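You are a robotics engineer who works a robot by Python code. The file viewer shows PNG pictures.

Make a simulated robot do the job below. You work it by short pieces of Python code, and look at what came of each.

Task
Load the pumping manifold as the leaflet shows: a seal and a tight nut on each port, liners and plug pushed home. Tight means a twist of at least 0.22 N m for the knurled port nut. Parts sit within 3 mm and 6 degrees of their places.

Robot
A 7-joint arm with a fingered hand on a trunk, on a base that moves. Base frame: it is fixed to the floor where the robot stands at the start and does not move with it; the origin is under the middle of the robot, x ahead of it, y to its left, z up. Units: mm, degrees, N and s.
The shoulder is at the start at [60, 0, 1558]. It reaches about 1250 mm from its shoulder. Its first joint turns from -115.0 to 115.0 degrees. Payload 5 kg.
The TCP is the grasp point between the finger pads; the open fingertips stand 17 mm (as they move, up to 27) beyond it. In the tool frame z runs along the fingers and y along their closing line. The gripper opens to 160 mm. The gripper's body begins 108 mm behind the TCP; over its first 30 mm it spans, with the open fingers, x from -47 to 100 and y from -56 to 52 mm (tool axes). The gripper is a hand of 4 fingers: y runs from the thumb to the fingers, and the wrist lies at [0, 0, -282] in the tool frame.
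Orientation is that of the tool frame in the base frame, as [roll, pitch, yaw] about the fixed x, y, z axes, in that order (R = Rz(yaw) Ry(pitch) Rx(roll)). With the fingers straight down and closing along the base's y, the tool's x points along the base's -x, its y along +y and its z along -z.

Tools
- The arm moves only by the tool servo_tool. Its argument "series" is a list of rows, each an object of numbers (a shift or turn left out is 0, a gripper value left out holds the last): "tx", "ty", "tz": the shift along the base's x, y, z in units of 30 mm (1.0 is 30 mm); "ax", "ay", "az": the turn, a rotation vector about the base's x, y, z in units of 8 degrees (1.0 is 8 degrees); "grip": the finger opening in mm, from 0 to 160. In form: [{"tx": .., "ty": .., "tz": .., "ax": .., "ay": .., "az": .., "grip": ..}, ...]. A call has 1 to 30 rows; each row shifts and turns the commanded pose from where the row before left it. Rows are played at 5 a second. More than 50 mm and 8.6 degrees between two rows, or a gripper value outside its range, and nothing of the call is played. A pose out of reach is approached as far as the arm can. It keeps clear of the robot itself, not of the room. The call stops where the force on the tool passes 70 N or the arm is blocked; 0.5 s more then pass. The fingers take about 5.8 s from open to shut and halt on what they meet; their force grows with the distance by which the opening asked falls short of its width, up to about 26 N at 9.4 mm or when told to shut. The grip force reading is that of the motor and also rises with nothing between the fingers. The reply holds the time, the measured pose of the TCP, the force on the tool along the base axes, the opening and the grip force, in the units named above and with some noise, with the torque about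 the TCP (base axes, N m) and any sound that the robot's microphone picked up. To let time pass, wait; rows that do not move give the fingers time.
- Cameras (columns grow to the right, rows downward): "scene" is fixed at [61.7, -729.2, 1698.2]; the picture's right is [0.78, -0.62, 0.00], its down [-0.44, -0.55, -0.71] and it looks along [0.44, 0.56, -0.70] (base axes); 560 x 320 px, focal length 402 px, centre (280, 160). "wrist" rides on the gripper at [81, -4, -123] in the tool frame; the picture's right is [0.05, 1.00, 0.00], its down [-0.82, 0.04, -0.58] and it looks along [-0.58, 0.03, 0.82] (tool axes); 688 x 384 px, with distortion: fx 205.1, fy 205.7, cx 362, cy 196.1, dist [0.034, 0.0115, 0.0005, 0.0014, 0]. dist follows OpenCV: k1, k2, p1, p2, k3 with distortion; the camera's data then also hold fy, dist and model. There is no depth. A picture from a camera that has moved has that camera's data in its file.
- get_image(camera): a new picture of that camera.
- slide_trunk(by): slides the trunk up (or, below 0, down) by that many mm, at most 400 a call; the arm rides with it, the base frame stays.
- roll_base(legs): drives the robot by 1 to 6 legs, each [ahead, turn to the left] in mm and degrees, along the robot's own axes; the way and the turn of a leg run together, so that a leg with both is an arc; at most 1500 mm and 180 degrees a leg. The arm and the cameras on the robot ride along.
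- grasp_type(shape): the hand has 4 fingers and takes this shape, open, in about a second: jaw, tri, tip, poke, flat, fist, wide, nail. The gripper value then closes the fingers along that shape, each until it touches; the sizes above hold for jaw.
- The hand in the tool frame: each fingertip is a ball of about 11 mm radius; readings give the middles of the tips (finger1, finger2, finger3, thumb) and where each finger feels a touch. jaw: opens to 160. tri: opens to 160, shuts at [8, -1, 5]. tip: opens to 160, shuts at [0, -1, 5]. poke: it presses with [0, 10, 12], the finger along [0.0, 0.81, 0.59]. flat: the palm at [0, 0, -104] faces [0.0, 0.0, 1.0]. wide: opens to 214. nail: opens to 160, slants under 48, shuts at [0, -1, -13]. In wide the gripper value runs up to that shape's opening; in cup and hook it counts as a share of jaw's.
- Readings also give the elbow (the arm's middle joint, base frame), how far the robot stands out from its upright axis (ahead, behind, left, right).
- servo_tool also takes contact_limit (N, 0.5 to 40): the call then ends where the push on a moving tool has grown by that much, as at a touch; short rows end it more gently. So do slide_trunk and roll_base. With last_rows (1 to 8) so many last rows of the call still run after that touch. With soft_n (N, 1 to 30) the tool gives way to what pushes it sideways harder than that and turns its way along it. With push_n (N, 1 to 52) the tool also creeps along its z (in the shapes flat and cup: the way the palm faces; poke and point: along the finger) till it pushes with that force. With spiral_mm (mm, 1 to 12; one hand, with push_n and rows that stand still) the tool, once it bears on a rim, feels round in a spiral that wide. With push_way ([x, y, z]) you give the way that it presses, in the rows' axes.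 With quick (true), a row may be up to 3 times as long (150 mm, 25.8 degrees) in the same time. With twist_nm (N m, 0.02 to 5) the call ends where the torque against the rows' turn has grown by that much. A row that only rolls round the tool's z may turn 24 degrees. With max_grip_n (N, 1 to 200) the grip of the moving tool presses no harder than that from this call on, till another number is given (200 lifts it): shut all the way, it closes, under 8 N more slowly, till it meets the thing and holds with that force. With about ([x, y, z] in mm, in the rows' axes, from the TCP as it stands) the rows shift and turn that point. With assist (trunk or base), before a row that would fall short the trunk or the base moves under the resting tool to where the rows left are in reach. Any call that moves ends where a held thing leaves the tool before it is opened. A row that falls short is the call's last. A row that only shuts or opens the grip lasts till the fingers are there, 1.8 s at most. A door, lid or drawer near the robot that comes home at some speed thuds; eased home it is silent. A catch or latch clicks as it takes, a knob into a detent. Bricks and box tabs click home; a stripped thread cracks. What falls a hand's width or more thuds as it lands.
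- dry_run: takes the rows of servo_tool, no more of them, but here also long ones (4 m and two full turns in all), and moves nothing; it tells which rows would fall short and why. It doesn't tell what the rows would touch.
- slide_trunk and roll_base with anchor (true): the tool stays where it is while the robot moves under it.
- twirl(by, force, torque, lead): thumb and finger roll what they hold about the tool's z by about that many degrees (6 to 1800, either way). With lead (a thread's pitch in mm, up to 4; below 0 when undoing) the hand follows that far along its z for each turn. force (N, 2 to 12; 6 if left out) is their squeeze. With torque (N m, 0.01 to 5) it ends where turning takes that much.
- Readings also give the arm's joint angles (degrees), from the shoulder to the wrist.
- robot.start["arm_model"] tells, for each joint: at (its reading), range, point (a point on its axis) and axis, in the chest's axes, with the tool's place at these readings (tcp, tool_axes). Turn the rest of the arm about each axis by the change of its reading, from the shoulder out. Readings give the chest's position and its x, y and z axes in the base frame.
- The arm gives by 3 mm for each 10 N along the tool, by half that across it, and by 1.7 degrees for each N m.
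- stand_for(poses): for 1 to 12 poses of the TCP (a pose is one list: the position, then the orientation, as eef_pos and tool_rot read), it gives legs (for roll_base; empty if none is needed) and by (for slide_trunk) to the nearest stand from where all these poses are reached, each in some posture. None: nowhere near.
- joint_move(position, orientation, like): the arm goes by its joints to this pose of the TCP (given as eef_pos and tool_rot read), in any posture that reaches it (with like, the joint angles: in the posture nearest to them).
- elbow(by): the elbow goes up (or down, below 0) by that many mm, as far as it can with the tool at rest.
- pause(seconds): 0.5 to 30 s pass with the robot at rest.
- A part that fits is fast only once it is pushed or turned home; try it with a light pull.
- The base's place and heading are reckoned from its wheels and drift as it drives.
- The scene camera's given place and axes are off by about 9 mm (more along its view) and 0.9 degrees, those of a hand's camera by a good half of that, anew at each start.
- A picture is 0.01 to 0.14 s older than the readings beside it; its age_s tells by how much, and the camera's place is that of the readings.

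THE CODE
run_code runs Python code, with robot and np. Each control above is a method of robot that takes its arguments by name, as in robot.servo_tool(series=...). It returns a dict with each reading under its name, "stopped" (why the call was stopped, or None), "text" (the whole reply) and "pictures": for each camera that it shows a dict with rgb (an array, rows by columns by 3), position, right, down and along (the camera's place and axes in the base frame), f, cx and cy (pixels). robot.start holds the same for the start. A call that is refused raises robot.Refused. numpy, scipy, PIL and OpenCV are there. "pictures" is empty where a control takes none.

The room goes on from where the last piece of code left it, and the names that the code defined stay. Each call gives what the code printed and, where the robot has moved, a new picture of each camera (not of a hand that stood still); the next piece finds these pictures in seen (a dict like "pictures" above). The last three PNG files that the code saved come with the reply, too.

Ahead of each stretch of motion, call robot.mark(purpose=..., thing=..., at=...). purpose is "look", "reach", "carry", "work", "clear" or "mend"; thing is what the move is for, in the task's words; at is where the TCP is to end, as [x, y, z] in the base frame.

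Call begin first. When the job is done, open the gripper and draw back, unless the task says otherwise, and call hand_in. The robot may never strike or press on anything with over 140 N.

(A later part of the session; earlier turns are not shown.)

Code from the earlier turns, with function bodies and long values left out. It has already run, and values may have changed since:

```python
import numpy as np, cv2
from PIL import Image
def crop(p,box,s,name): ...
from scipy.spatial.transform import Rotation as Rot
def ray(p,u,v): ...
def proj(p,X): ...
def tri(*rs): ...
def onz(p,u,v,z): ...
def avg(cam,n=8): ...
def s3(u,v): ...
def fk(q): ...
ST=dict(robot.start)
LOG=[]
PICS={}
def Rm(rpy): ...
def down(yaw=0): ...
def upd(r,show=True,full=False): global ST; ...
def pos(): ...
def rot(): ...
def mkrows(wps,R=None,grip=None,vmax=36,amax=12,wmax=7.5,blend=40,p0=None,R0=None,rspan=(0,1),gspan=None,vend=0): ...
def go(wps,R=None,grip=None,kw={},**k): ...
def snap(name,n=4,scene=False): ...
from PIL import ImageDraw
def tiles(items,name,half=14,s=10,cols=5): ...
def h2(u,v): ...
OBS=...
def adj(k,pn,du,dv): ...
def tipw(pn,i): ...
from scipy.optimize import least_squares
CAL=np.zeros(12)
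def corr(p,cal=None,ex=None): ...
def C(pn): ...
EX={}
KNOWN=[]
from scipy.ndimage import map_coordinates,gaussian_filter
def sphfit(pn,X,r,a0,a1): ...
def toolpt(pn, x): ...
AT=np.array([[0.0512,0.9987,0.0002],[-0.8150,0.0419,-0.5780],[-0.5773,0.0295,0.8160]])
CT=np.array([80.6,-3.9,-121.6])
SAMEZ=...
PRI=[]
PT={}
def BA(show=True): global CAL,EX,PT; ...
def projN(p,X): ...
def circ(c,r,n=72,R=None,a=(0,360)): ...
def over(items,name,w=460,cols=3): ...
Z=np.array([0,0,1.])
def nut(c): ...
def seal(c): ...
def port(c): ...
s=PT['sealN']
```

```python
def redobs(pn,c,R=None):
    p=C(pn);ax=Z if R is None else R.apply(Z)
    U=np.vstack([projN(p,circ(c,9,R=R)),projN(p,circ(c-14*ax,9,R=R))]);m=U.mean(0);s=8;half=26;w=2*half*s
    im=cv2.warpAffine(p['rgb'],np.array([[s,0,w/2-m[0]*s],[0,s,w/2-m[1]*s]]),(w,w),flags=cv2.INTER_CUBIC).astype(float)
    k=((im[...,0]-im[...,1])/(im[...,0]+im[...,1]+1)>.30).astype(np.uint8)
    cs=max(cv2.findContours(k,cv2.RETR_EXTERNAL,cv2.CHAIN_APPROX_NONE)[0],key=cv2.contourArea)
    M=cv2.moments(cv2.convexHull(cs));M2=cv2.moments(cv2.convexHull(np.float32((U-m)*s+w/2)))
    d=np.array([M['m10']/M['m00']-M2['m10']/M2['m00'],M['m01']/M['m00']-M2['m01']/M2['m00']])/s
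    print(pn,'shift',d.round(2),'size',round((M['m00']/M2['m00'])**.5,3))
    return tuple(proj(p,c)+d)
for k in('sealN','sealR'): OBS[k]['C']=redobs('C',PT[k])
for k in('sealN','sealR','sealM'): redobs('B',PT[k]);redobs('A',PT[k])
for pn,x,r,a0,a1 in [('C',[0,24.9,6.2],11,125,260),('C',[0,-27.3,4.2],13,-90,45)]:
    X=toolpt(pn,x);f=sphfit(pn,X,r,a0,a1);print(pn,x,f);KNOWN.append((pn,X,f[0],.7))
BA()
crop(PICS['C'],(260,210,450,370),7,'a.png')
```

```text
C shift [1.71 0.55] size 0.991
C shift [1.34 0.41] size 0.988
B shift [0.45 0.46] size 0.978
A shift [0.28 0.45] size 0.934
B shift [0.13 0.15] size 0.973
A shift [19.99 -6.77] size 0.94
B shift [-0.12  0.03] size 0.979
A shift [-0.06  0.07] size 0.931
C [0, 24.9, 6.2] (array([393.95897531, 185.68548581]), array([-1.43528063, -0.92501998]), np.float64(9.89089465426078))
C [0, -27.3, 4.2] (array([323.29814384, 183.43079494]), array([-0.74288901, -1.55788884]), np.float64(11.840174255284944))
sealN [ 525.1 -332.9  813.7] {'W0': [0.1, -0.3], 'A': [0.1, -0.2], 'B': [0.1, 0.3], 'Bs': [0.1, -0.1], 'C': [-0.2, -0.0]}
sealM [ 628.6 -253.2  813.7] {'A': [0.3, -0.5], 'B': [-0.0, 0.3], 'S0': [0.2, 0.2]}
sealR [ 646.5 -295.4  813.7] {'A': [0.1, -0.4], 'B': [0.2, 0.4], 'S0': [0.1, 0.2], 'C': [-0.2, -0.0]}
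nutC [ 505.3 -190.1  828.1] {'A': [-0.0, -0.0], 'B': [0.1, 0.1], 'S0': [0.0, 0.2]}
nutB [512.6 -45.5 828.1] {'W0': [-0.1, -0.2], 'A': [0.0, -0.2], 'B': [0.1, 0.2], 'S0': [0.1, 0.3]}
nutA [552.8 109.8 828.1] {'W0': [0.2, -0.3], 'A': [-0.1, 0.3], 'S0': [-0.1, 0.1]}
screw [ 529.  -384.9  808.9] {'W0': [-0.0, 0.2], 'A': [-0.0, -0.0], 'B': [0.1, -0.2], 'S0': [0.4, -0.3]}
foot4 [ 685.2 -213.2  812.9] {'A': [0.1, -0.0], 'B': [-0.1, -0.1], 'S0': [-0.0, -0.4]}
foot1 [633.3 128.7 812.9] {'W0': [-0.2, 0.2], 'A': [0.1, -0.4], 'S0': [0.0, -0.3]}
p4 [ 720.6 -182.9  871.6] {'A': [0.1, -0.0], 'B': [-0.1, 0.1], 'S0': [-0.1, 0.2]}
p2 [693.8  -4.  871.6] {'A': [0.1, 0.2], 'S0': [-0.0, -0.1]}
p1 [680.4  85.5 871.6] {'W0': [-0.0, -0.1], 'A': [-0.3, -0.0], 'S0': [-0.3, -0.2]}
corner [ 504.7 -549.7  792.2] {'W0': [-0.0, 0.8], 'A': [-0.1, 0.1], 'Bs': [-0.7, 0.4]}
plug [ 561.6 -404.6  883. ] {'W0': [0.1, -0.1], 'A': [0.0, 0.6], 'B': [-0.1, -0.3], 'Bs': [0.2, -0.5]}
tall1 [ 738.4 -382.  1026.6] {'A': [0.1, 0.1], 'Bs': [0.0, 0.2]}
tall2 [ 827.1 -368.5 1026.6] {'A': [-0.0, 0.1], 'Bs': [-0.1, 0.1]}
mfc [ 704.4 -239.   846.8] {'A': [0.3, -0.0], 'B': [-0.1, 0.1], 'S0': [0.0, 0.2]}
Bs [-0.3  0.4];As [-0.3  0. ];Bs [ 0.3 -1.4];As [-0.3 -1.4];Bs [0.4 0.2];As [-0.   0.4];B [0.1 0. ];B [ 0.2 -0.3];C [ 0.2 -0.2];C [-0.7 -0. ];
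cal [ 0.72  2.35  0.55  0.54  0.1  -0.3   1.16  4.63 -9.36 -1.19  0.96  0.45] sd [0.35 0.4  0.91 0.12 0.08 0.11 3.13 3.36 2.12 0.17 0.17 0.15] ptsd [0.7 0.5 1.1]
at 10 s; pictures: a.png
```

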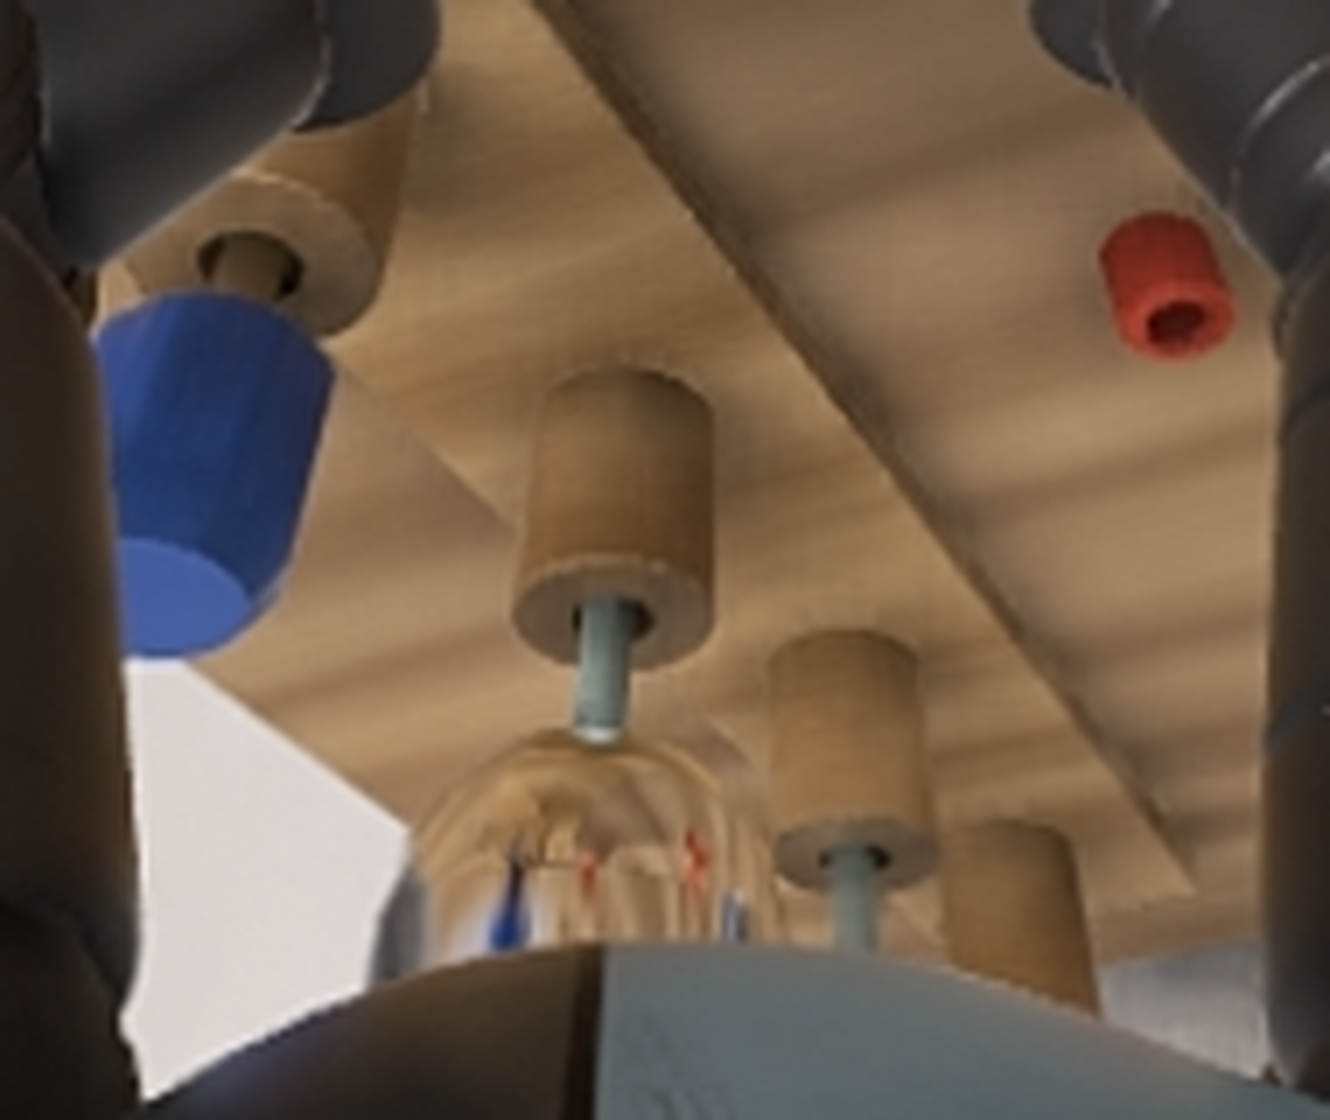

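```python
s=PT['sealN']
rows=mkrows([[s[0],s[1]+.4,821]],down(-22),vmax=5,amax=5,vend=2)+[dict(tz=-.8/30)]*8
r=upd(robot.servo_tool(series=rows,contact_limit=2));print(r['stopped'])
```

```text
t: 12.0 | eef_pos: [529.0, -331.3, 818.3] | tool_rot: [-179.7, -0.1, 158.1] | force: [0.3, -0.5, 0.2] | ft_torque: [0.01, -0.01, 0.0] | finger_gap: 30.5 | grasp_force: 0.1 | shape: tip | fingertips: [[29.8, 125.6, -14.6], [-0.1, 24.7, 6.5], [-30.0, 124.9, -15.4], [0.5, -27.7, 4.9]] | touch: [-, -, -, [-1.6, -30.9, 18.8]] | joint angles: [37.5, 60.4, 2.7, 110.3, -15.9, 9.8, -88.5] | joints allow a turn about the tool's z of: [340.0, -130.0] | stopped in row 9: the force on the tool changed by as much as was asked; the commanded pose now lies on the row's line, as far along as the tool got
stopped in row 9: the force on the tool changed by as much as was asked; the commanded pose now lies on the row's line, as far along as the tool got
at 12 s; pictures: scene, wrist
```

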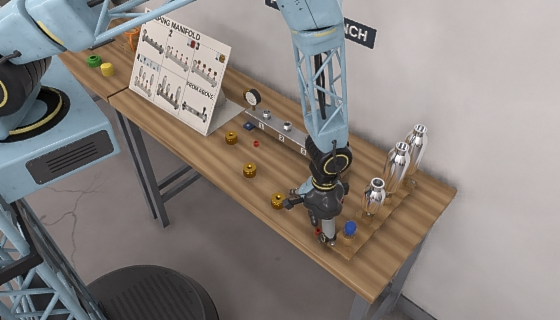

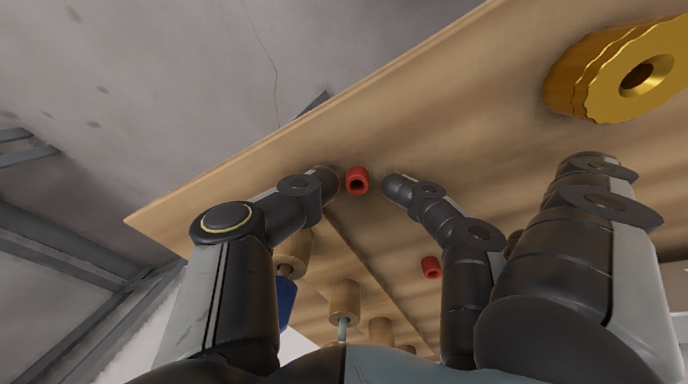

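```python
snap('D')
def toolpose(pn):
    p=PICS[pn];A=np.array([p['right'],p['down'],p['along']]).T@AT;R=Rot.from_matrix(A);return p['position']-R.apply(CT),R
def intool(pn,X): t,R=toolpose(pn);return R.inv().apply(np.array(X)-t)
for pn in 'ABCD': t,R=toolpose(pn);print(pn,t.round(1),R.as_euler('xyz',degrees=True).round(2),PICS[pn]['st']['eef_pos'])
for k in('sealN','sealR'):
    uv=redobs('D',PT[k]);X=onz(C('D'),*uv,813.7);print(k,X,intool('D',X).round(1))
over([('D',seal(PT['sealN']),45),('D',seal(PT['sealN'])),('D',seal(PT['sealR']))],'a.png')
print(ST['text'])
```

```text
A [ 546.6 -248.3 1101.6] [-1.7997e+02  4.0000e-02  1.7995e+02] [545.8, -247.7, 1101.5]
B [ 544.3 -248.1  881.3] [ 180.      0.   -179.99] [544.7, -248.5, 881.5]
C [ 523.5 -330.4  841.3] [ 1.7978e+02 -4.0000e-02  1.5785e+02] [524.0, -333.6, 840.1]
D [ 526.2 -331.3  819.6] [-1.796e+02 -1.600e-01  1.580e+02] [529.0, -331.3, 818.3]
D shift [-1.39  1.62] size 1.007
sealN [ 526.1 -334.4  813.7] [-1.1 -2.8  5.9]
D shift [-0.67  1.05] size 0.99
sealR [ 647.9 -296.3  813.7] [-99.8  78.1   5. ]
t: 12.0
eef_pos: [529.0, -331.3, 818.3]
tool_rot: [-179.7, -0.1, 158.1]
force: [0.3, -0.5, 0.2]
ft_torque: [0.01, -0.01, 0.0]
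finger_gap: 30.5
grasp_force: 0.1
shape: tip
fingertips: [[29.8, 125.6, -14.6], [-0.1, 24.7, 6.5], [-30.0, 124.9, -15.4], [0.5, -27.7, 4.9]]
touch: [-, -, -, [-1.6, -30.9, 18.8]]
joint angles: [37.5, 60.4, 2.7, 110.3, -15.9, 9.8, -88.5]
elbow: [424.7, -276.4, 1549.5]
joints allow a turn about the tool's z of: [340.0, -130.0]
trunk travel left (down, up): [-693.0, 297.0]
robot x, y, heading: [-1.3, -2.3, -0.1]
stands out: [618.0, 310.0, 350.0, 413.0]
chest position: [0.4, -0.9, 1338.3]
chest axes: [[1.0, 0.0, -0.0001], [0.0, 1.0, 0.0001], [0.0001, -0.0001, 1.0]]
stopped in row 9: the force on the tool changed by as much as was asked; the commanded pose now lies on the row's line, as far along as the tool got
at 12 s; pictures: a.png
```

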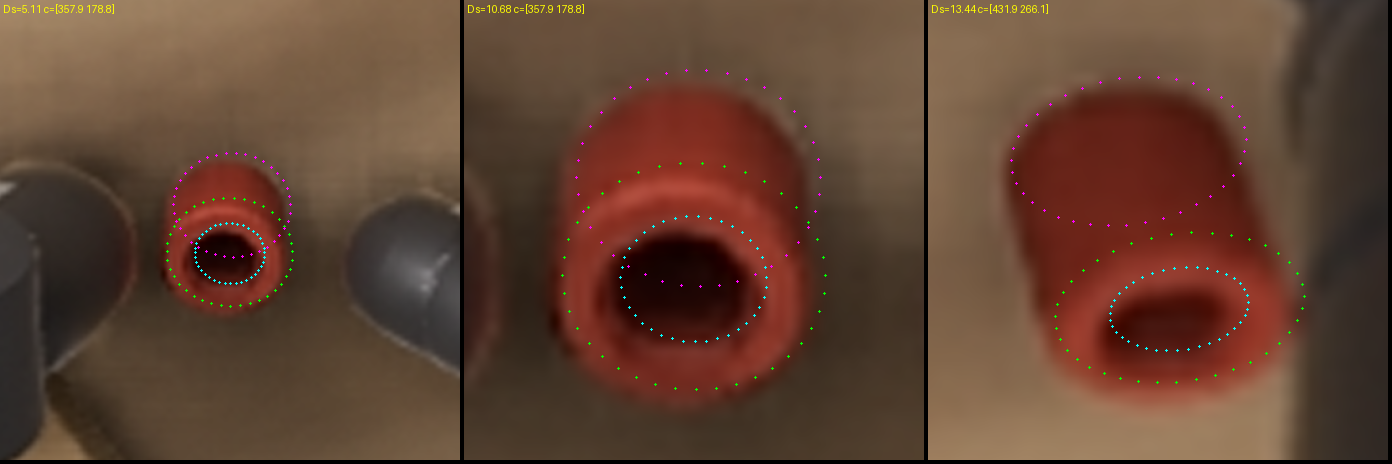

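```python
for i in range(4):
    p=robot.get_image(camera='wrist')['pictures']['wrist'];print(p['position'],p['along'],p['age_s'])
for s in LOG: print(s['t'],s['eef_pos'],(fk(s['joint angles'])[0]+s['chest position']).round(1))
def TC(pn):
    # the wrist camera in the tool frame
    return corr(dict(PICS[pn],position=CT,right=AT[0],down=AT[1],along=AT[2]))
uv=redobs('D',PT['sealN'])
for z in(3,4,5):print(onz(TC('D'),*uv,z))
uv=redobs('C',PT['sealN'])
for z in(25,26,27):print(onz(TC('D'),*uv,z))
```

```text
[ 450.6 -304.1  941.4] [ 0.542  -0.1933 -0.8178] 0.028
[ 450.6 -304.1  941.4] [ 0.542  -0.1933 -0.8178] 0.028
[ 450.6 -304.1  941.4] [ 0.542  -0.1933 -0.8178] 0.028
[ 450.6 -304.1  941.4] [ 0.542  -0.1933 -0.8178] 0.028
0.9 [379.1, -636.9, 1171.2] [ 378.7 -637.  1171.1]
4.4 [545.8, -247.7, 1101.5] [ 546.9 -248.6 1101.3]
7.7 [544.7, -248.5, 881.5] [ 546.1 -249.   881.6]
9.7 [524.0, -333.6, 840.1] [ 524.8 -332.2  840.6]
12.0 [529.0, -331.3, 818.3] [ 527.  -331.6  818.4]
D shift [-1.39  1.62] size 1.007
[ 0.7 -2.8  3. ]
[ 0.1 -2.8  4. ]
[-0.6 -2.8  5. ]
C shift [0.29 0.09] size 0.988
[-1.2 -1.2 25. ]
[-1.7 -1.2 26. ]
[-2.3 -1.2 27. ]
at 12 s; pictures: none, as the robot has not moved
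```

```python
def row(d=(0,0,0),w=(0,0,0),grip=None):
    r=dict(tx=float(d[0])/30,ty=float(d[1])/30,tz=float(d[2])/30,ax=float(w[0])/8,ay=float(w[1])/8,az=float(w[2])/8)
    if grip is not None:r['grip']=float(grip)
    return r
d=down(-22).apply([0,-2.3,0])
r=upd(robot.servo_tool(series=[row(d,grip=0),row(grip=0),row(grip=0),row(grip=0)],max_grip_n=5))
snap('E');crop(PICS['E'],(300,140,420,220),9,'a.png')
```

```text
t: 13.3 | eef_pos: [526.4, -334.4, 819.9] | tool_rot: [-179.7, -0.1, 158.1] | force: [0.4, -0.3, -0.6] | mean force: [0.07, -0.24, 0.22] | ft_torque: [0.01, -0.01, 0.0] | finger_gap: 16.0 | grasp_force: 5.3 | shape: tip | fingertips: [[29.7, 120.4, -11.6], [-0.2, 18.3, 4.2], [-30.4, 120.2, -10.8], [1.0, -19.3, 4.1]] | touch: [-, [-1.4, 9.1, 5.7], -, [2.2, -8.5, 3.4]] | joint angles: [37.8, 60.3, 2.8, 110.3, -16.0, 9.9, -88.7] | joints allow a turn about the tool's z of: [340.0, -130.0]
at 13 s; pictures: scene, wrist, a.png
```

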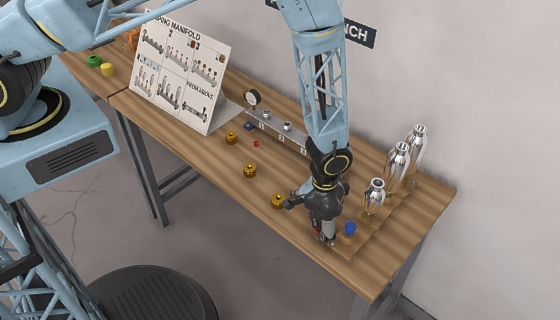

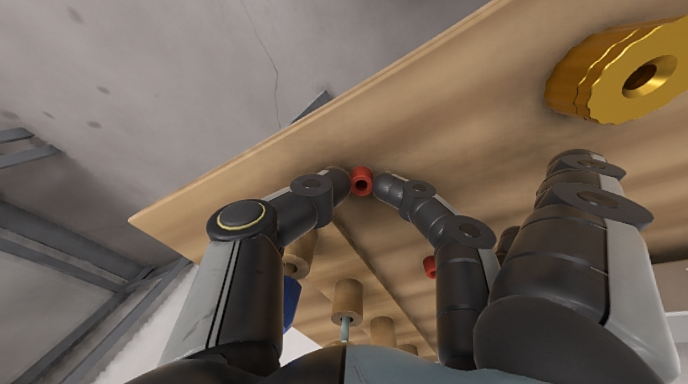

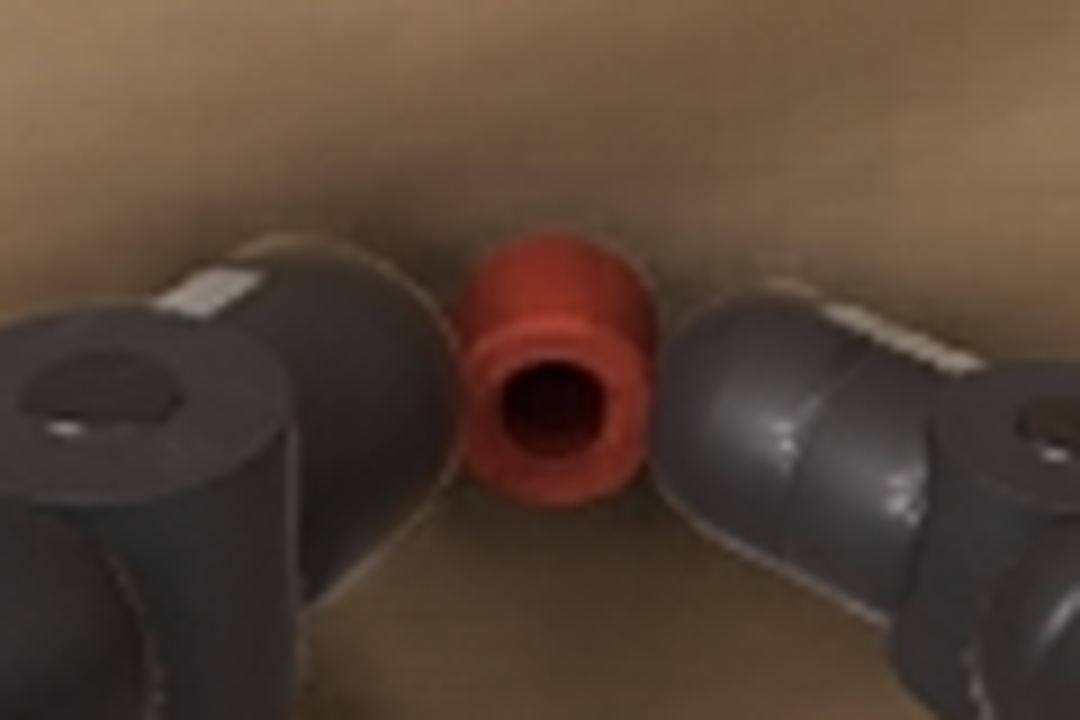

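```python
def pos():
    a=np.array(ST['eef_pos'],float);b=fk(ST['joint angles'])[0]+ST['chest position']
    return .4*a+.6*(b+FKB)
FKB=np.zeros(3)
p=pos();q=PT['p2']
robot.mark(purpose='carry',thing='seal',at=[q[0],q[1],888])
go([p+[0,0,60],[q[0]-60,q[1]-110,935],[q[0],q[1],915]],down(-30),vmax=40,amax=9,blend=[45,80],rspan=(.1,.9))
snap('F');print(pos(),toolpose('F')[0])
over([('F',port(PT['p2']),40),('F',port(PT['p3']) if 'p3' in PT else port((PT['p2']+PT['p4'])/2)),('F',port(PT['p1'])),('F',port(PT['p4']))],'a.png',w=600,cols=2)
```

```text
t: 16.9 | eef_pos: [692.8, -5.0, 916.6] | tool_rot: [179.8, 0.0, 149.8] | force: [-0.6, -0.4, -0.1] | ft_torque: [0.0, 0.0, 0.04] | finger_gap: 16.2 | grasp_force: 4.5 | shape: tip | fingertips: [[30.1, 99.9, 1.8], [-0.3, 17.1, 4.7], [-30.3, 100.7, 2.5], [0.0, -18.0, 3.5]] | touch: [-, [0.3, 8.9, 5.5], -, [0.0, -8.1, 4.3]] | joint angles: [1.4, 52.4, 1.0, 105.7, -1.8, 21.7, -58.9] | joints allow a turn about the tool's z of: [290.0, -160.0]
[694.19829716  -6.00587965 916.11988845] [691.79631057  -5.2813802  916.86433689]
at 17 s; pictures: scene, wrist, a.png
```

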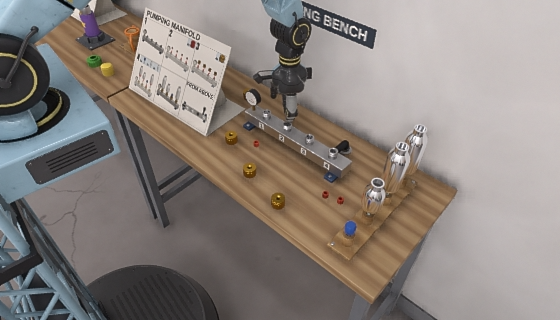

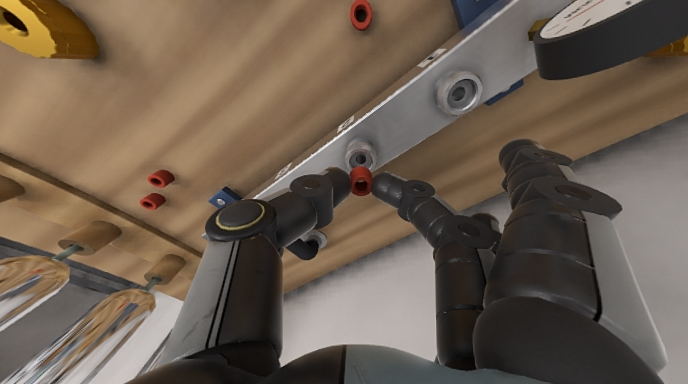

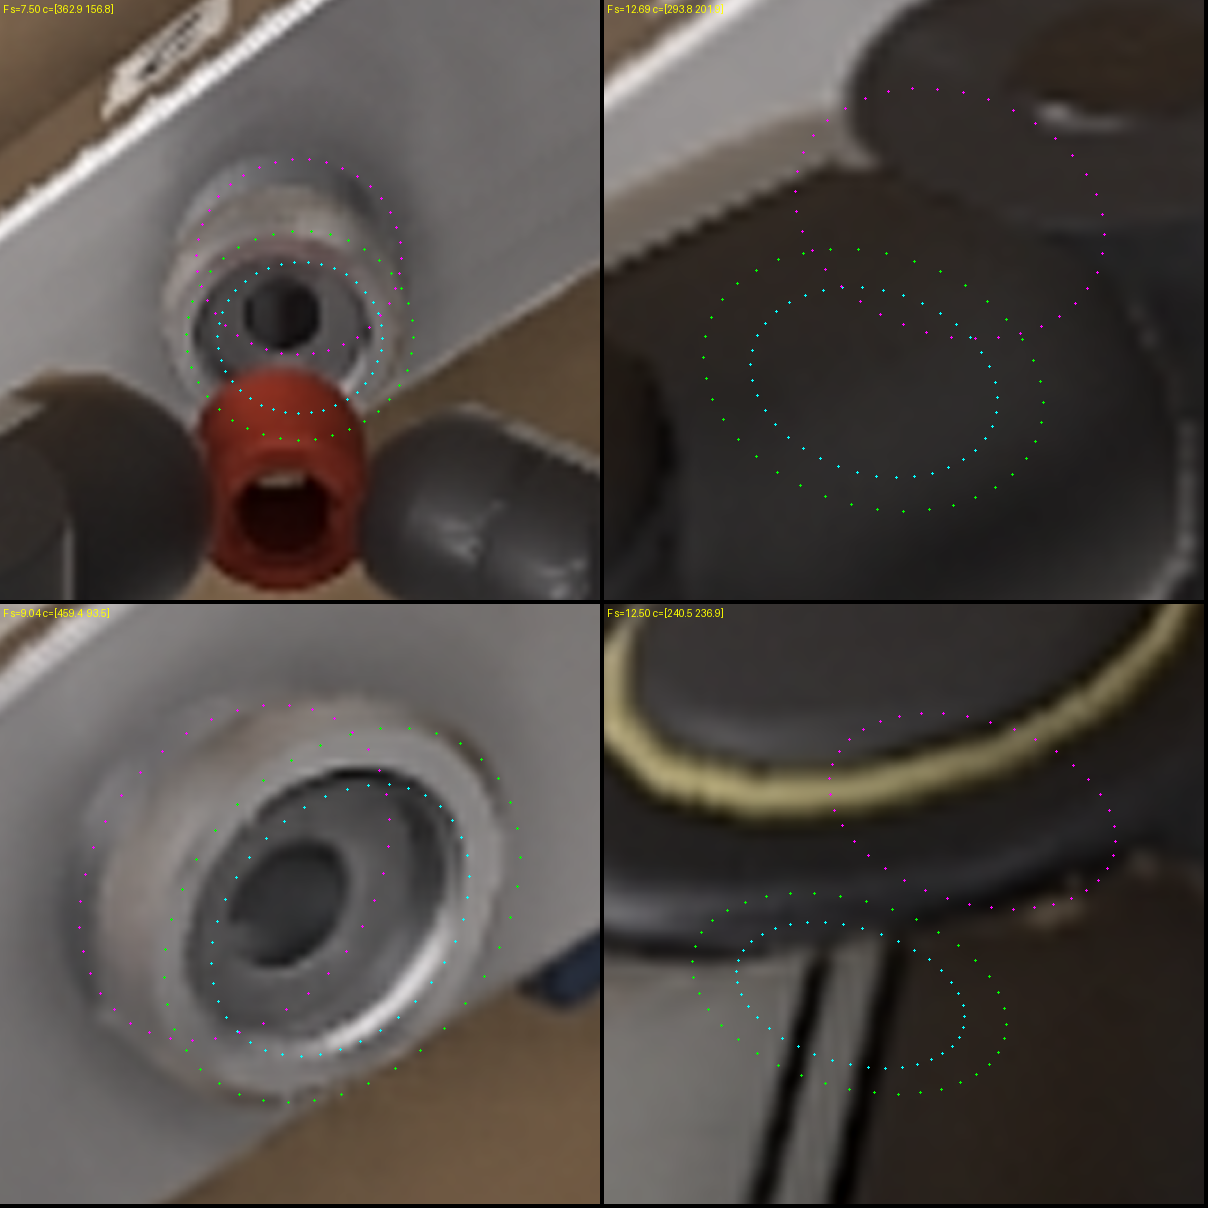

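```python
def fuse(pn):
    p=PICS[pn]
    if p.get('fused') or 'dist' not in p: return
    t,R=toolpose(pn);s=p['st'];f=fk(s['joint angles'])
    tt=(t+np.array(s['eef_pos'])+f[0]+s['chest position'])/3;RR=Rot.concatenate([R,Rm(s['tool_rot'])]).mean()
    A=RR.apply(AT);p.update(raw=(t,R),position=tt+RR.apply(CT),right=A[0],down=A[1],along=A[2],fused=True)
for pn in PICS: fuse(pn)
_snap=snap
def snap(name,n=3,scene=False):
    _snap(name,n,scene);fuse(name);return PICS[name]
def BA(show=True):
    global CAL,PT,EX
    ks=list(OBS);wn=sorted({pn for o in OBS.values() for pn in o if 'dist' in PICS[pn]})
    x0=np.r_[CAL,np.concatenate([PT[k] if k in PT else tri(*[ray(C(pn),*uv) for pn,uv in OBS[k].items()])[0] for k in ks]),np.concatenate([EX.get(n,np.zeros(6)) for n in wn])]
    names={pn for o in OBS.values() for pn in o}
    def res(x,rep=False):
        P=dict(zip(ks,x[12:12+3*len(ks)].reshape(-1,3)));E=dict(zip(wn,x[12+3*len(ks):].reshape(-1,6)))
        cs={pn:corr(PICS[pn],x[:12],E.get(pn)) for pn in names}
        r=[x[:12]/np.array([3,3,4,.4,.4,.4,7,7,12,1,1,1])]
        for e in E.values(): r.append(e/np.array([.8,.8,.8,.1,.1,.1]))
        for k in ks:
            e=[(proj(cs[pn],P[k])-uv) for pn,uv in OBS[k].items()]
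            if rep: print(k,P[k].round(1),{a:b for a,b in zip(OBS[k],np.round(e,1).tolist()) if np.abs(b).max()>.55})
            r+= [q/.35 for q in e]
        ck={pn:corr(PICS[pn],x[:12]) for pn in {k[0] for k in KNOWN}}
        for pn,X,uv,s in KNOWN: r.append((proj(ck[pn],X)-uv)/s)
        for g in SAMEZ:
            z=np.array([P[k][2] for k in g if k in P])
            if len(z)>1:r.append((z-z.mean())/.2)
        r.append((P['p2']-(2*P['p1']+P['p4'])/3)/.1);r.append((P['p3']-(P['p1']+2*P['p4'])/3)/.1)
        for k,ax,v,s in PRI: r.append([(P[k][ax]-v)/s])
        return np.concatenate(r)
    s=least_squares(res,x0,loss='soft_l1',f_scale=2,max_nfev=12)
    CAL=s.x[:12];PT.update(dict(zip(ks,s.x[12:12+3*len(ks)].reshape(-1,3))));EX.update(dict(zip(wn,s.x[12+3*len(ks):].reshape(-1,6))))
    if show:
        res(s.x,True);print('cal',CAL.round(2));print({k:v.round(1).tolist() for k,v in EX.items()})
def shiftobs(k,pn,du,dv): OBS.setdefault(k,{})[pn]=tuple(proj(C(pn),PT[k])+[du,dv])
KNOWN=[k for k in KNOWN if k[0] in('As','Bs')]
for pn,x,uv in [('B',[0,39.4,5.8],(413.86,186.73)),('B',[0,-43.1,4.1],(300.22,182.7)),('C',[0,24.9,6.2],(393.96,185.69)),('C',[0,-27.3,4.2],(323.3,183.43))]: KNOWN.append((pn,toolpt(pn,x),np.array(uv),.7))
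OBS['p2']['F']=(360.6,161.5);OBS['p1']['F']=(462.05,94.5)
OBS['p3']={'S0':(309.3,136.3)};PT['p3']=(PT['p2']+PT['p4'])/2
PT['sealL']=np.array([601.5,41.5,813.7]);OBS['sealL']={'S0':s3(768,427)}
OBS['sealL']['A']=redobs('A',PT['sealL']);OBS['sealL']['F']=redobs('F',PT['sealL'])
for k in('sealN','sealR'): OBS[k]['D']=redobs('D',PT[k])
PRI=[('sealN',2,814.6,1.0)]
BA()
tiles([('F',k,proj(C('F'),PT[k])) for k in('sealL','sealM','sealR','foot4','p1','p2')]+[('S0','p3',proj(C('S0'),PT['p3']))],'a.png',half=17,cols=4)
def tp(pn):
    # best estimate of the tool's pose in a picture
    c=C(pn);t=TC(pn);A=np.array([c['right'],c['down'],c['along']]).T@np.array([t['right'],t['down'],t['along']]);R=Rot.from_matrix(A)
    return c['position']-R.apply(t['position']),R
t,R=tp('F');print(t,R.as_euler('xyz',degrees=True))
uv=redobs('F',t+R.apply([0,0,3.5]));print(onz(TC('F'),*uv,3.5),R.inv().apply(PT['p2']-t))
over([('F',[(PT['p2'],13.5),(PT['p2'],10.4),(PT['p2']-8*Z,4.8)]+seal(t+R.apply([0,0,3.5]))),('F',[(PT['p1'],13.5),(PT['p1'],10.4),(PT['p1']-8*Z,4.8),(PT['p1']-8*Z,9.5)])],'b.png',w=600,cols=2)
```

```text
A shift [-0.06  0.47] size 0.923
F shift [-0.48  2.59] size 0.984
D shift [-0.89  2.5 ] size 0.999
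D shift [-0.64  1.2 ] size 0.984
sealN [ 525.7 -333.8  814.6] {}
sealM [ 629.4 -253.7  814.6] {}
sealR [ 647.2 -296.1  814.6] {}
nutC [ 505.5 -190.9  829.3] {}
nutB [512.7 -46.8 829.3] {}
nutA [552.2 107.8 829.3] {}
screw [ 529.6 -385.5  810. ] {}
foot4 [ 685.2 -213.8  814.9] {}
foot1 [632.3 126.3 814.9] {}
p4 [ 720.2 -183.5  873.6] {}
p2 [692.8  -5.4 873.6] {}
p1 [679.1  83.7 873.6] {}
corner [ 505.7 -550.3  793.6] {'W0': [-0.0, 0.7], 'Bs': [-0.6, 0.4]}
plug [ 561.8 -405.   884.3] {}
tall1 [ 738.2 -381.8 1028.3] {}
tall2 [ 827.2 -368.3 1028.3] {}
mfc [ 704.2 -239.6  848.9] {}
p3 [706.5 -94.5 873.6] {}
sealL [602.4  40.3 814.6] {}
cal [ 0.88  1.6  -0.36  0.26  0.06 -0.41 -0.16  5.47 -9.21 -1.14  1.05  0.26]
{'A': [0.3, -0.1, 0.1, 0.1, -0.0, -0.1], 'B': [-0.0, 0.5, -0.2, -0.1, 0.0, 0.1], 'C': [0.1, 0.3, -0.0, -0.0, 0.0, -0.0], 'W0': [0.1, -0.1, 0.1, 0.0, 0.0, -0.1], 'D': [-0.0, -0.4, 0.0, 0.0, -0.0, 0.0], 'F': [-0.0, -0.0, -0.1, 0.0, 0.0, -0.0]}
[693.17795322  -5.62259136 916.4946535 ] [ 1.79808564e+02 -5.80039444e-02  1.49860358e+02]
F shift [ 0.23 -0.39] size 0.945
[0.3 0.1 3.5] [ 0.41410498 -0.14327946 42.86440401]
at 17 s; pictures: a.png, b.png
```

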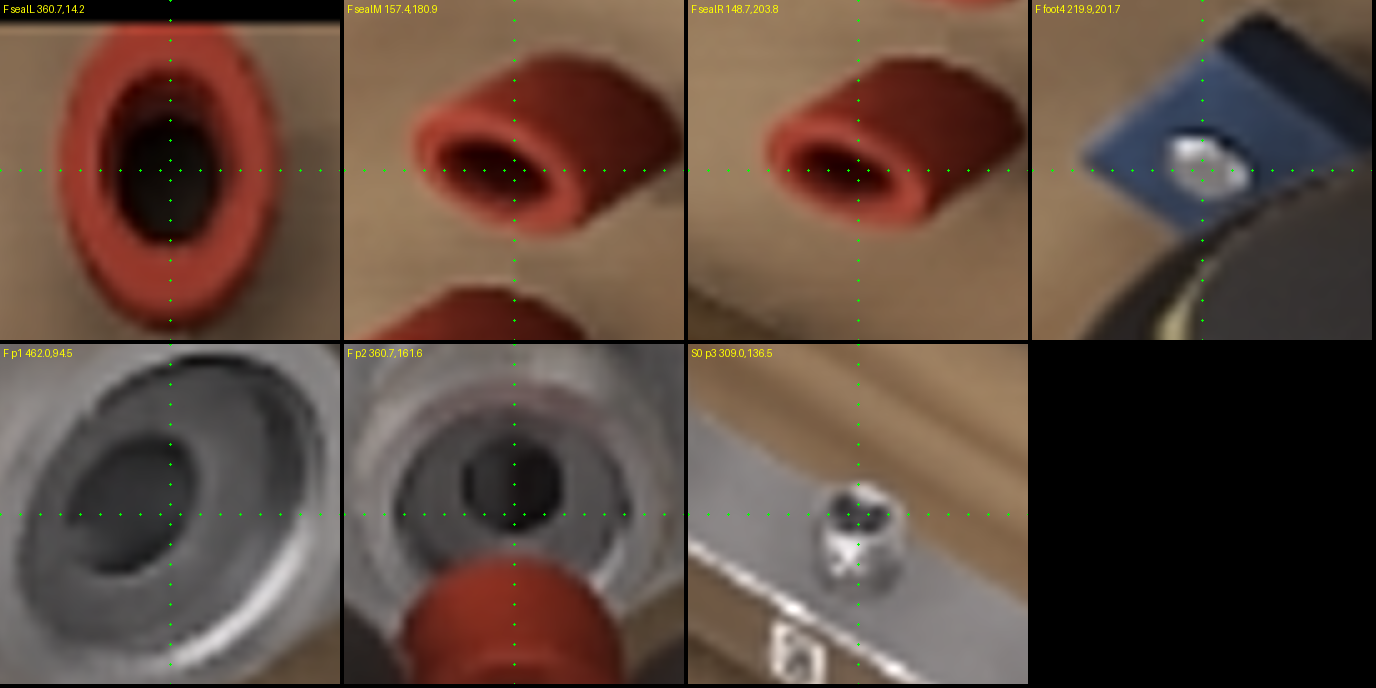

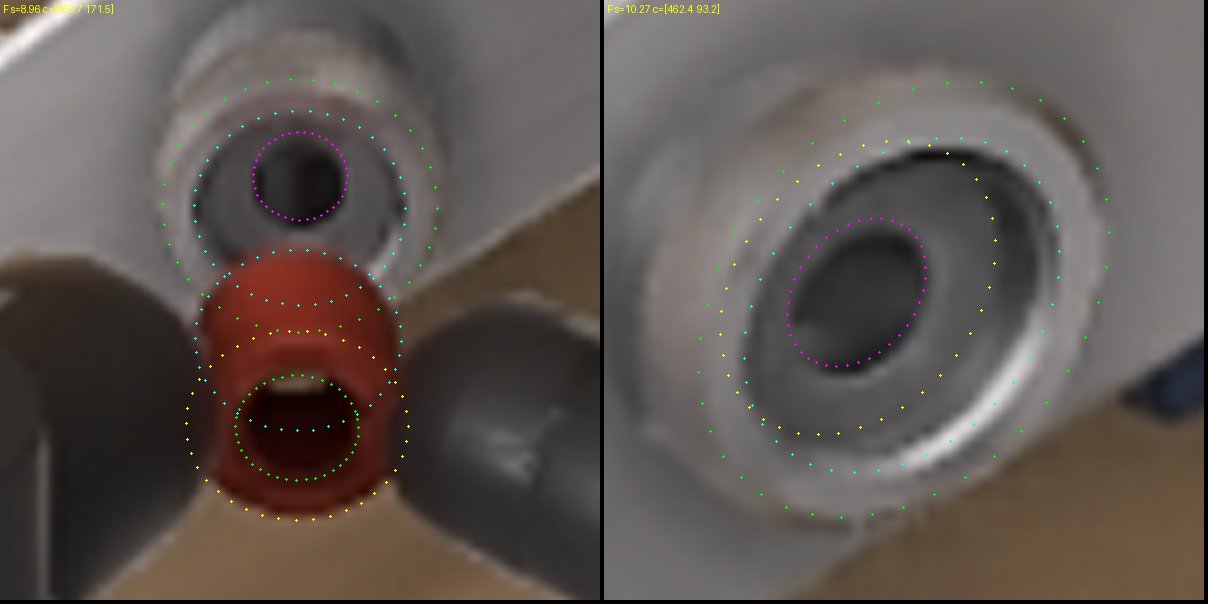

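```python
OBS['sealL']['F']=(360.5,13.05);OBS['sealM']['F']=(155.5,180.8);OBS['sealR']['F']=(147.1,203.6);OBS['foot4']['F']=(220.2,201.6)
OBS['p1']['F']=(462.05,94.8);OBS['p2']['F']=(360.6,161.7)
BA()
t,R=tp('F');h=onz(TC('F'),*uv,3.5);e=PT['p2']-(t+R.apply(h+[0,0,14]));print(h,e)
def rel(d,**k): return mkrows([d],p0=[0,0,0],**k)
rows=rel([e[0],e[1],e[2]+2],vmax=5,amax=5,vend=2)+[row([0,0,-.9])]*8
r=upd(robot.servo_tool(series=rows,contact_limit=1.5));print(len(rows),pos())
snap('G');crop(PICS['G'],(300,135,420,215),9,'a.png')
```

```text
sealN [ 525.6 -333.7  814.8] {}
sealM [ 629.  -253.8  814.9] {}
sealR [ 646.8 -296.   814.8] {}
nutC [ 505.5 -190.9  829.1] {}
nutB [512.7 -46.6 829.1] {}
nutA [552.2 108.1 829.1] {}
screw [ 529.5 -385.4  809.9] {}
foot4 [ 685.9 -213.6  813.9] {}
foot1 [632.8 127.5 813.9] {}
p4 [ 720.3 -183.5  873.5] {}
p2 [693.   -5.3 873.5] {}
p1 [679.4  83.8 873.5] {}
corner [ 505.7 -550.2  793.4] {'W0': [-0.0, 0.7], 'Bs': [-0.6, 0.4]}
plug [ 561.7 -405.   884.2] {}
tall1 [ 738.2 -381.9 1028.1] {}
tall2 [ 827.1 -368.4 1028.1] {}
mfc [ 704.2 -239.6  848.7] {}
p3 [706.7 -94.4 873.5] {}
sealL [602.1  40.5 814.8] {}
cal [ 0.77  1.6  -0.21  0.27  0.1  -0.41  0.19  5.54 -9.37 -1.14  1.03  0.29]
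{'A': [0.1, -0.1, -0.1, 0.1, -0.0, -0.0], 'B': [-0.0, 0.5, -0.3, -0.0, 0.0, 0.1], 'C': [0.1, 0.3, -0.0, -0.0, 0.0, -0.0], 'W0': [0.1, -0.1, 0.1, 0.0, -0.0, -0.1], 'D': [-0.0, -0.4, -0.0, 0.0, -0.0, 0.0], 'F': [0.1, -0.1, 0.2, -0.0, 0.0, -0.0]}
[0.4 0.1 3.5] [ -0.07933091  -0.18407059 -25.24214942]
t: 18.9 | eef_pos: [693.5, -2.8, 890.2] | tool_rot: [179.8, 0.0, 149.8] | force: [-0.2, -0.4, 0.3] | ft_torque: [0.0, 0.02, 0.0] | finger_gap: 16.2 | grasp_force: 4.8 | shape: tip | fingertips: [[30.1, 99.9, 1.8], [-0.3, 17.1, 4.7], [-30.3, 100.7, 2.5], [-0.4, -18.2, 3.3]] | touch: [-, [0.2, 9.2, 4.9], -, [0.6, -8.9, 4.5]] | joint angles: [1.2, 54.9, 1.0, 104.9, -1.9, 20.1, -58.6] | joints allow a turn about the tool's z of: [290.0, -160.0] | stopped in row 8: the force on the tool changed by as much as was asked; the commanded pose now lies on the row's line, as far along as the tool got
14 [693.65295556  -3.5982022  890.70094512]
at 19 s; pictures: scene, wrist, a.png
```

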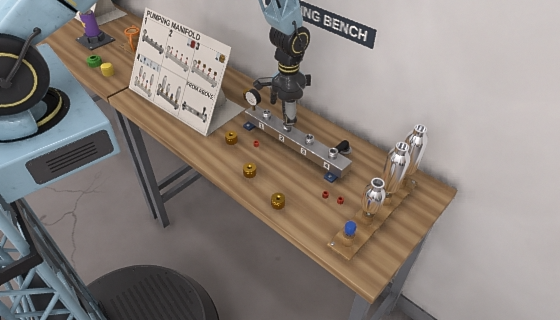

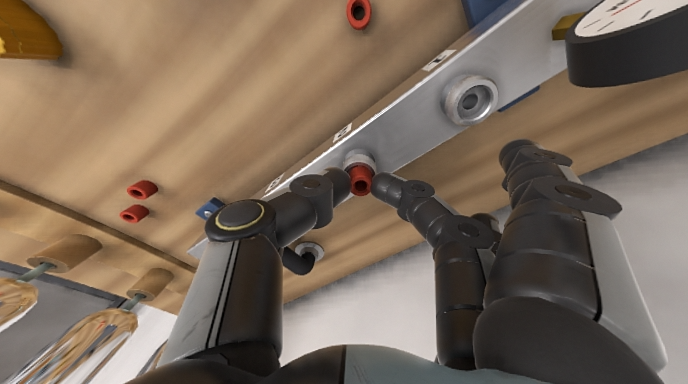

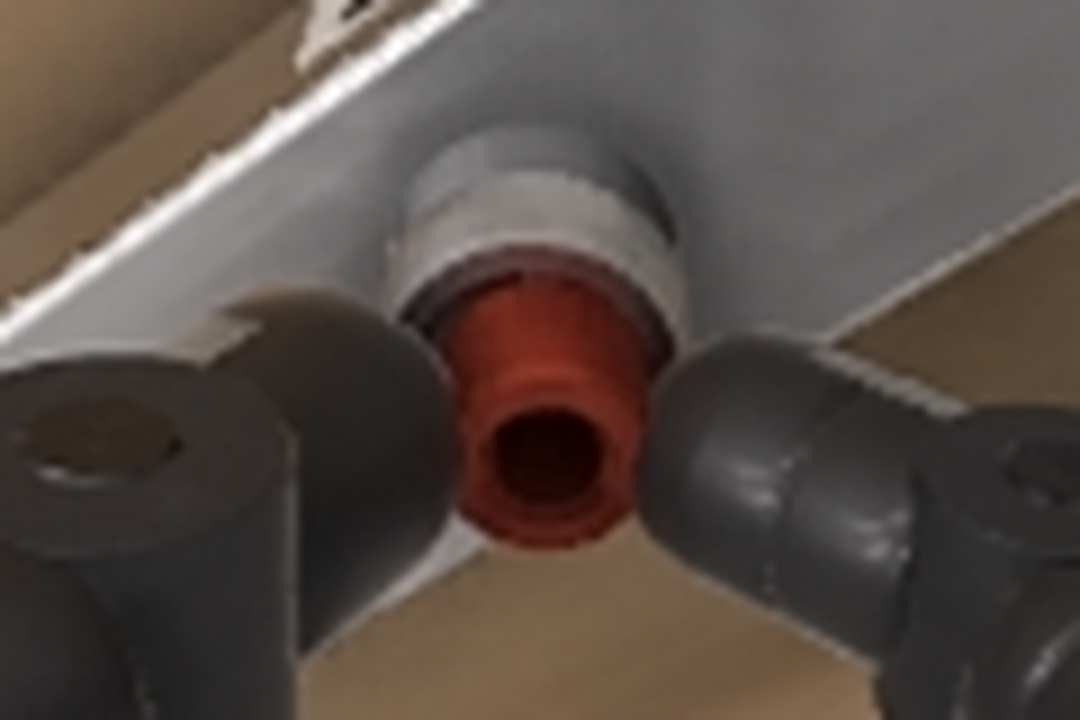

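```python
def edgefit(pn,arcs,c0,free=(0,1),win=2.2,it=3,p=None,show=True):
    # arcs: (dz,r,(a0,a1),sign) sign=+1 brighter outward, -1 darker outward, 0 any
    p=C(pn) if p is None else p;g=gaussian_filter(p['rgb'].astype(float).mean(2),.4);c=np.array(c0,float)
    for _ in range(it):
        D=[]
        for dz,r,a,sg in arcs:
            n=max(8,int(abs(a[1]-a[0])/7));X=circ([0,0,dz],r,n,a=a);U=projN(p,X+c)
            T=projN(p,circ([0,0,dz],r,n,a=(a[0]+1,a[1]+1))+c)-U;N=np.c_[T[:,1],-T[:,0]];N/=np.linalg.norm(N,axis=1)[:,None]
            N*=np.sign(((projN(p,circ([0,0,dz],r+1,n,a=a)+c)-U)*N).sum(1))[:,None]
            t=np.linspace(-win,win,45)
            for x,u,nn in zip(X,U,N):
                gr=np.gradient(map_coordinates(g,[u[1]+t*nn[1],u[0]+t*nn[0]],order=3,prefilter=False),t);gr=np.abs(gr) if sg==0 else gr*sg
                k=np.argmax(gr)
                if 0<k<44 and gr[k]>2.5: D.append((x,u+t[k]*nn,nn))
        def f(v):
            cc=c.copy();cc[list(free)]=v;return [(proj(p,x+cc)-u)@nn for x,u,nn in D]
        s=least_squares(f,c[list(free)],loss='soft_l1',f_scale=.3);c[list(free)]=s.x
    if show:print(pn,'edge',c.round(2),'n',len(D),'rms',np.std(s.fun).round(2),'mean',np.mean(s.fun).round(2))
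    return c
c1=edgefit('G',[(0,10.2,(0,360),1)],PT['p1'],win=3);c1b=edgefit('G',[(-7,4.7,(0,360),1)],PT['p1'],win=3)
edgefit('F',[(0,10.2,(0,360),1)],PT['p1'],win=3);edgefit('F',[(-7,4.7,(0,360),1)],PT['p1'],win=3);edgefit('F',[(-7,4.7,(0,360),1)],PT['p2'],win=3)
OBS['p1']['G']=tuple(proj(C('G'),c1))
for k in('sealM','sealR'): OBS[k]['G']=redobs('G',PT[k])
BA(False);t,R=tp('G');print(t,PT['p2'],R.inv().apply(PT['p2']-t))
over([('G',[(PT['p2'],13.5),(PT['p2'],10.2),(PT['p2']-13*Z,13.5),(PT['p2']-24*Z,12.5)]),('G',seal(t+R.apply(h)))],'b.png',w=600,cols=2)
```

```text
G edge [679.04  83.46 873.49] n 51 rms 0.77 mean 0.55
G edge [679.53  83.57 873.49] n 44 rms 0.14 mean -0.01
F edge [678.9   83.56 873.49] n 51 rms 0.49 mean 0.53
F edge [679.7   83.62 873.49] n 51 rms 0.6 mean 0.16
F edge [693.31  -5.6  873.48] n 48 rms 0.39 mean -0.06
G shift [ 1.74 -0.08] size 0.962
G shift [1.88 0.06] size 0.967
[693.26460169  -3.3953728  891.5529949 ] [693.03765421  -5.29671901 873.28976636] [-0.75080388 -1.79705915 18.25976481]
at 19 s; pictures: b.png
```

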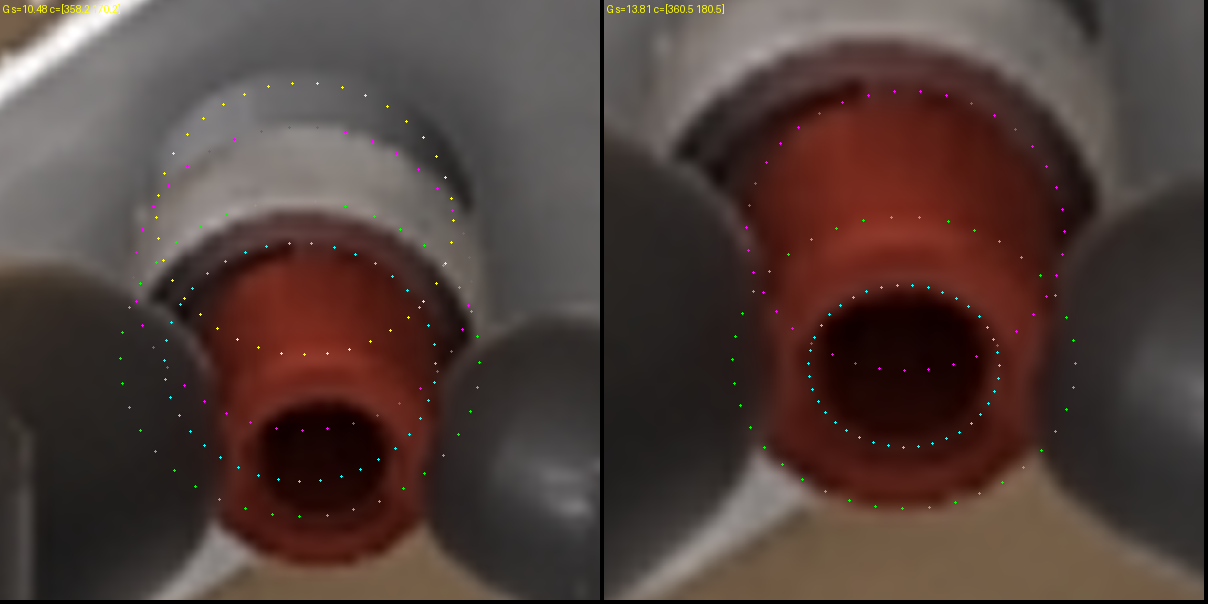

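```python
d=R.apply([-.9,-1.15,0])
r=upd(robot.servo_tool(series=[row(d),row()]+[row([0,0,-.8])]*7,contact_limit=2));print(pos())
snap('H');crop(PICS['H'],(300,135,420,215),9,'a.png')
```

```text
t: 21.2 | eef_pos: [693.7, -4.9, 886.8] | tool_rot: [179.8, 0.0, 149.8] | force: [-0.2, 0.4, 1.3] | ft_torque: [0.02, 0.0, 0.01] | finger_gap: 16.3 | grasp_force: 5.3 | shape: tip | fingertips: [[30.1, 99.9, 1.8], [-0.3, 17.1, 4.7], [-30.3, 100.7, 2.5], [-0.4, -18.2, 3.3]] | touch: [-, [0.5, 8.9, 6.0], -, [0.2, -8.2, 4.1]] | joint angles: [1.4, 55.2, 1.1, 104.6, -2.0, 20.1, -58.7] | joints allow a turn about the tool's z of: [290.0, -160.0] | stopped in row 9: the force on the tool changed by as much as was asked; the commanded pose now lies on the row's line, as far along as the tool got
[694.52476467  -5.04671529 887.98656536]
at 21 s; pictures: scene, wrist, a.png
```

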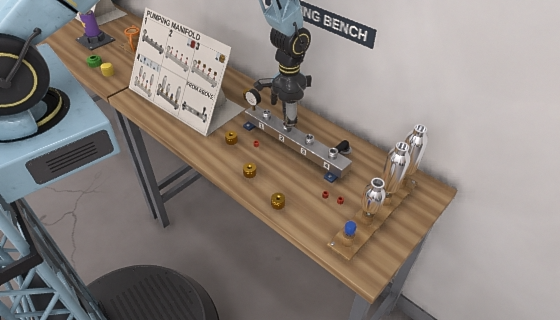

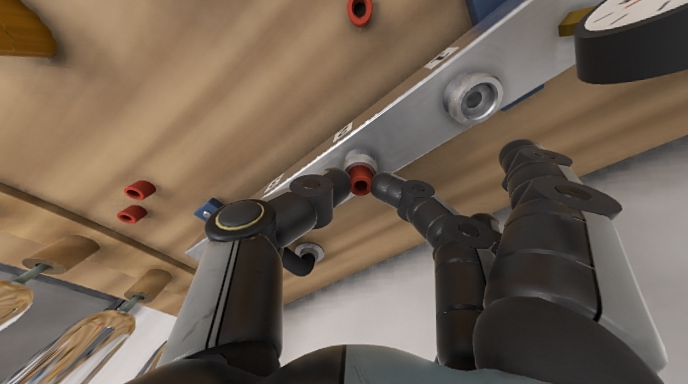

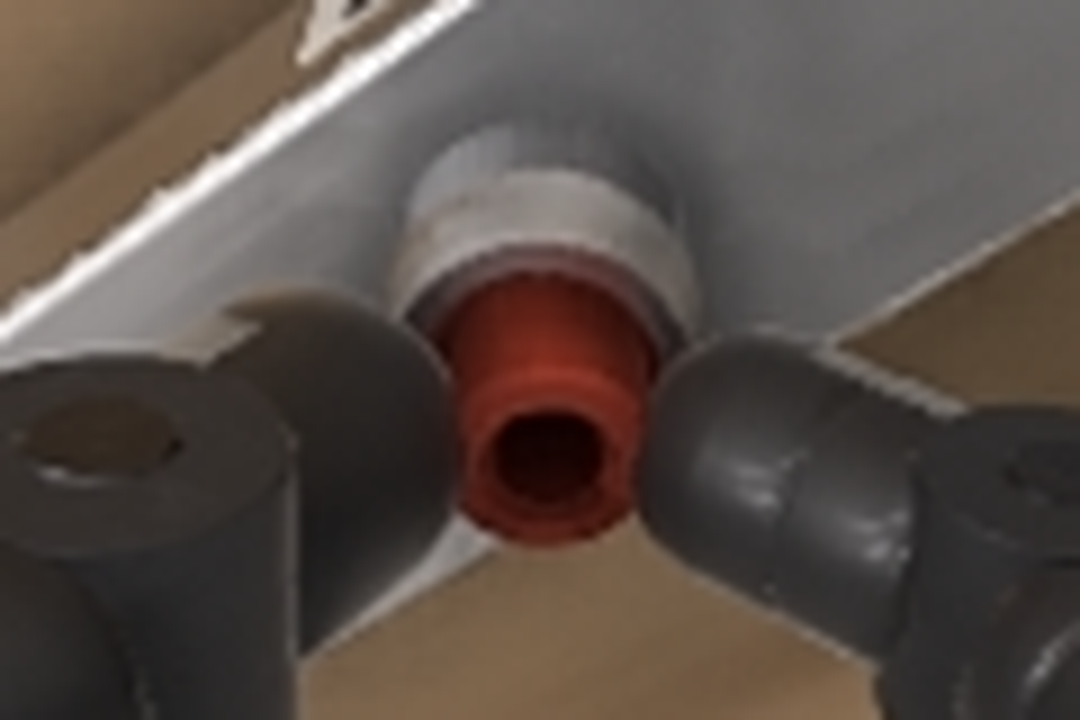

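```python
robot.mark(purpose='clear',thing='seal',at=[693,-5,905])
r=upd(robot.servo_tool(series=[row([0,0,.4],grip=30),row(grip=30)]))
snap('I');crop(PICS['I'],(300,135,420,215),9,'a.png')
over([('I',seal(PT['p2']+7*Z)[:2]+[(PT['p2'],13.5)])],'b.png',w=600)
```

```text
t: 22.9 | eef_pos: [695.1, -4.5, 889.0] | tool_rot: [179.8, 0.0, 149.8] | force: [-0.8, 0.0, 0.3] | ft_torque: [-0.02, 0.01, 0.01] | finger_gap: 31.0 | grasp_force: 0.0 | shape: tip | fingertips: [[30.2, 122.8, -12.9], [-0.2, 25.0, 6.0], [-29.4, 124.1, -13.6], [0.3, -28.2, 3.7]] | joint angles: [1.3, 55.2, 1.1, 104.7, -2.0, 20.1, -58.7] | joints allow a turn about the tool's z of: [290.0, -160.0]
at 23 s; pictures: scene, wrist, a.png, b.png
```

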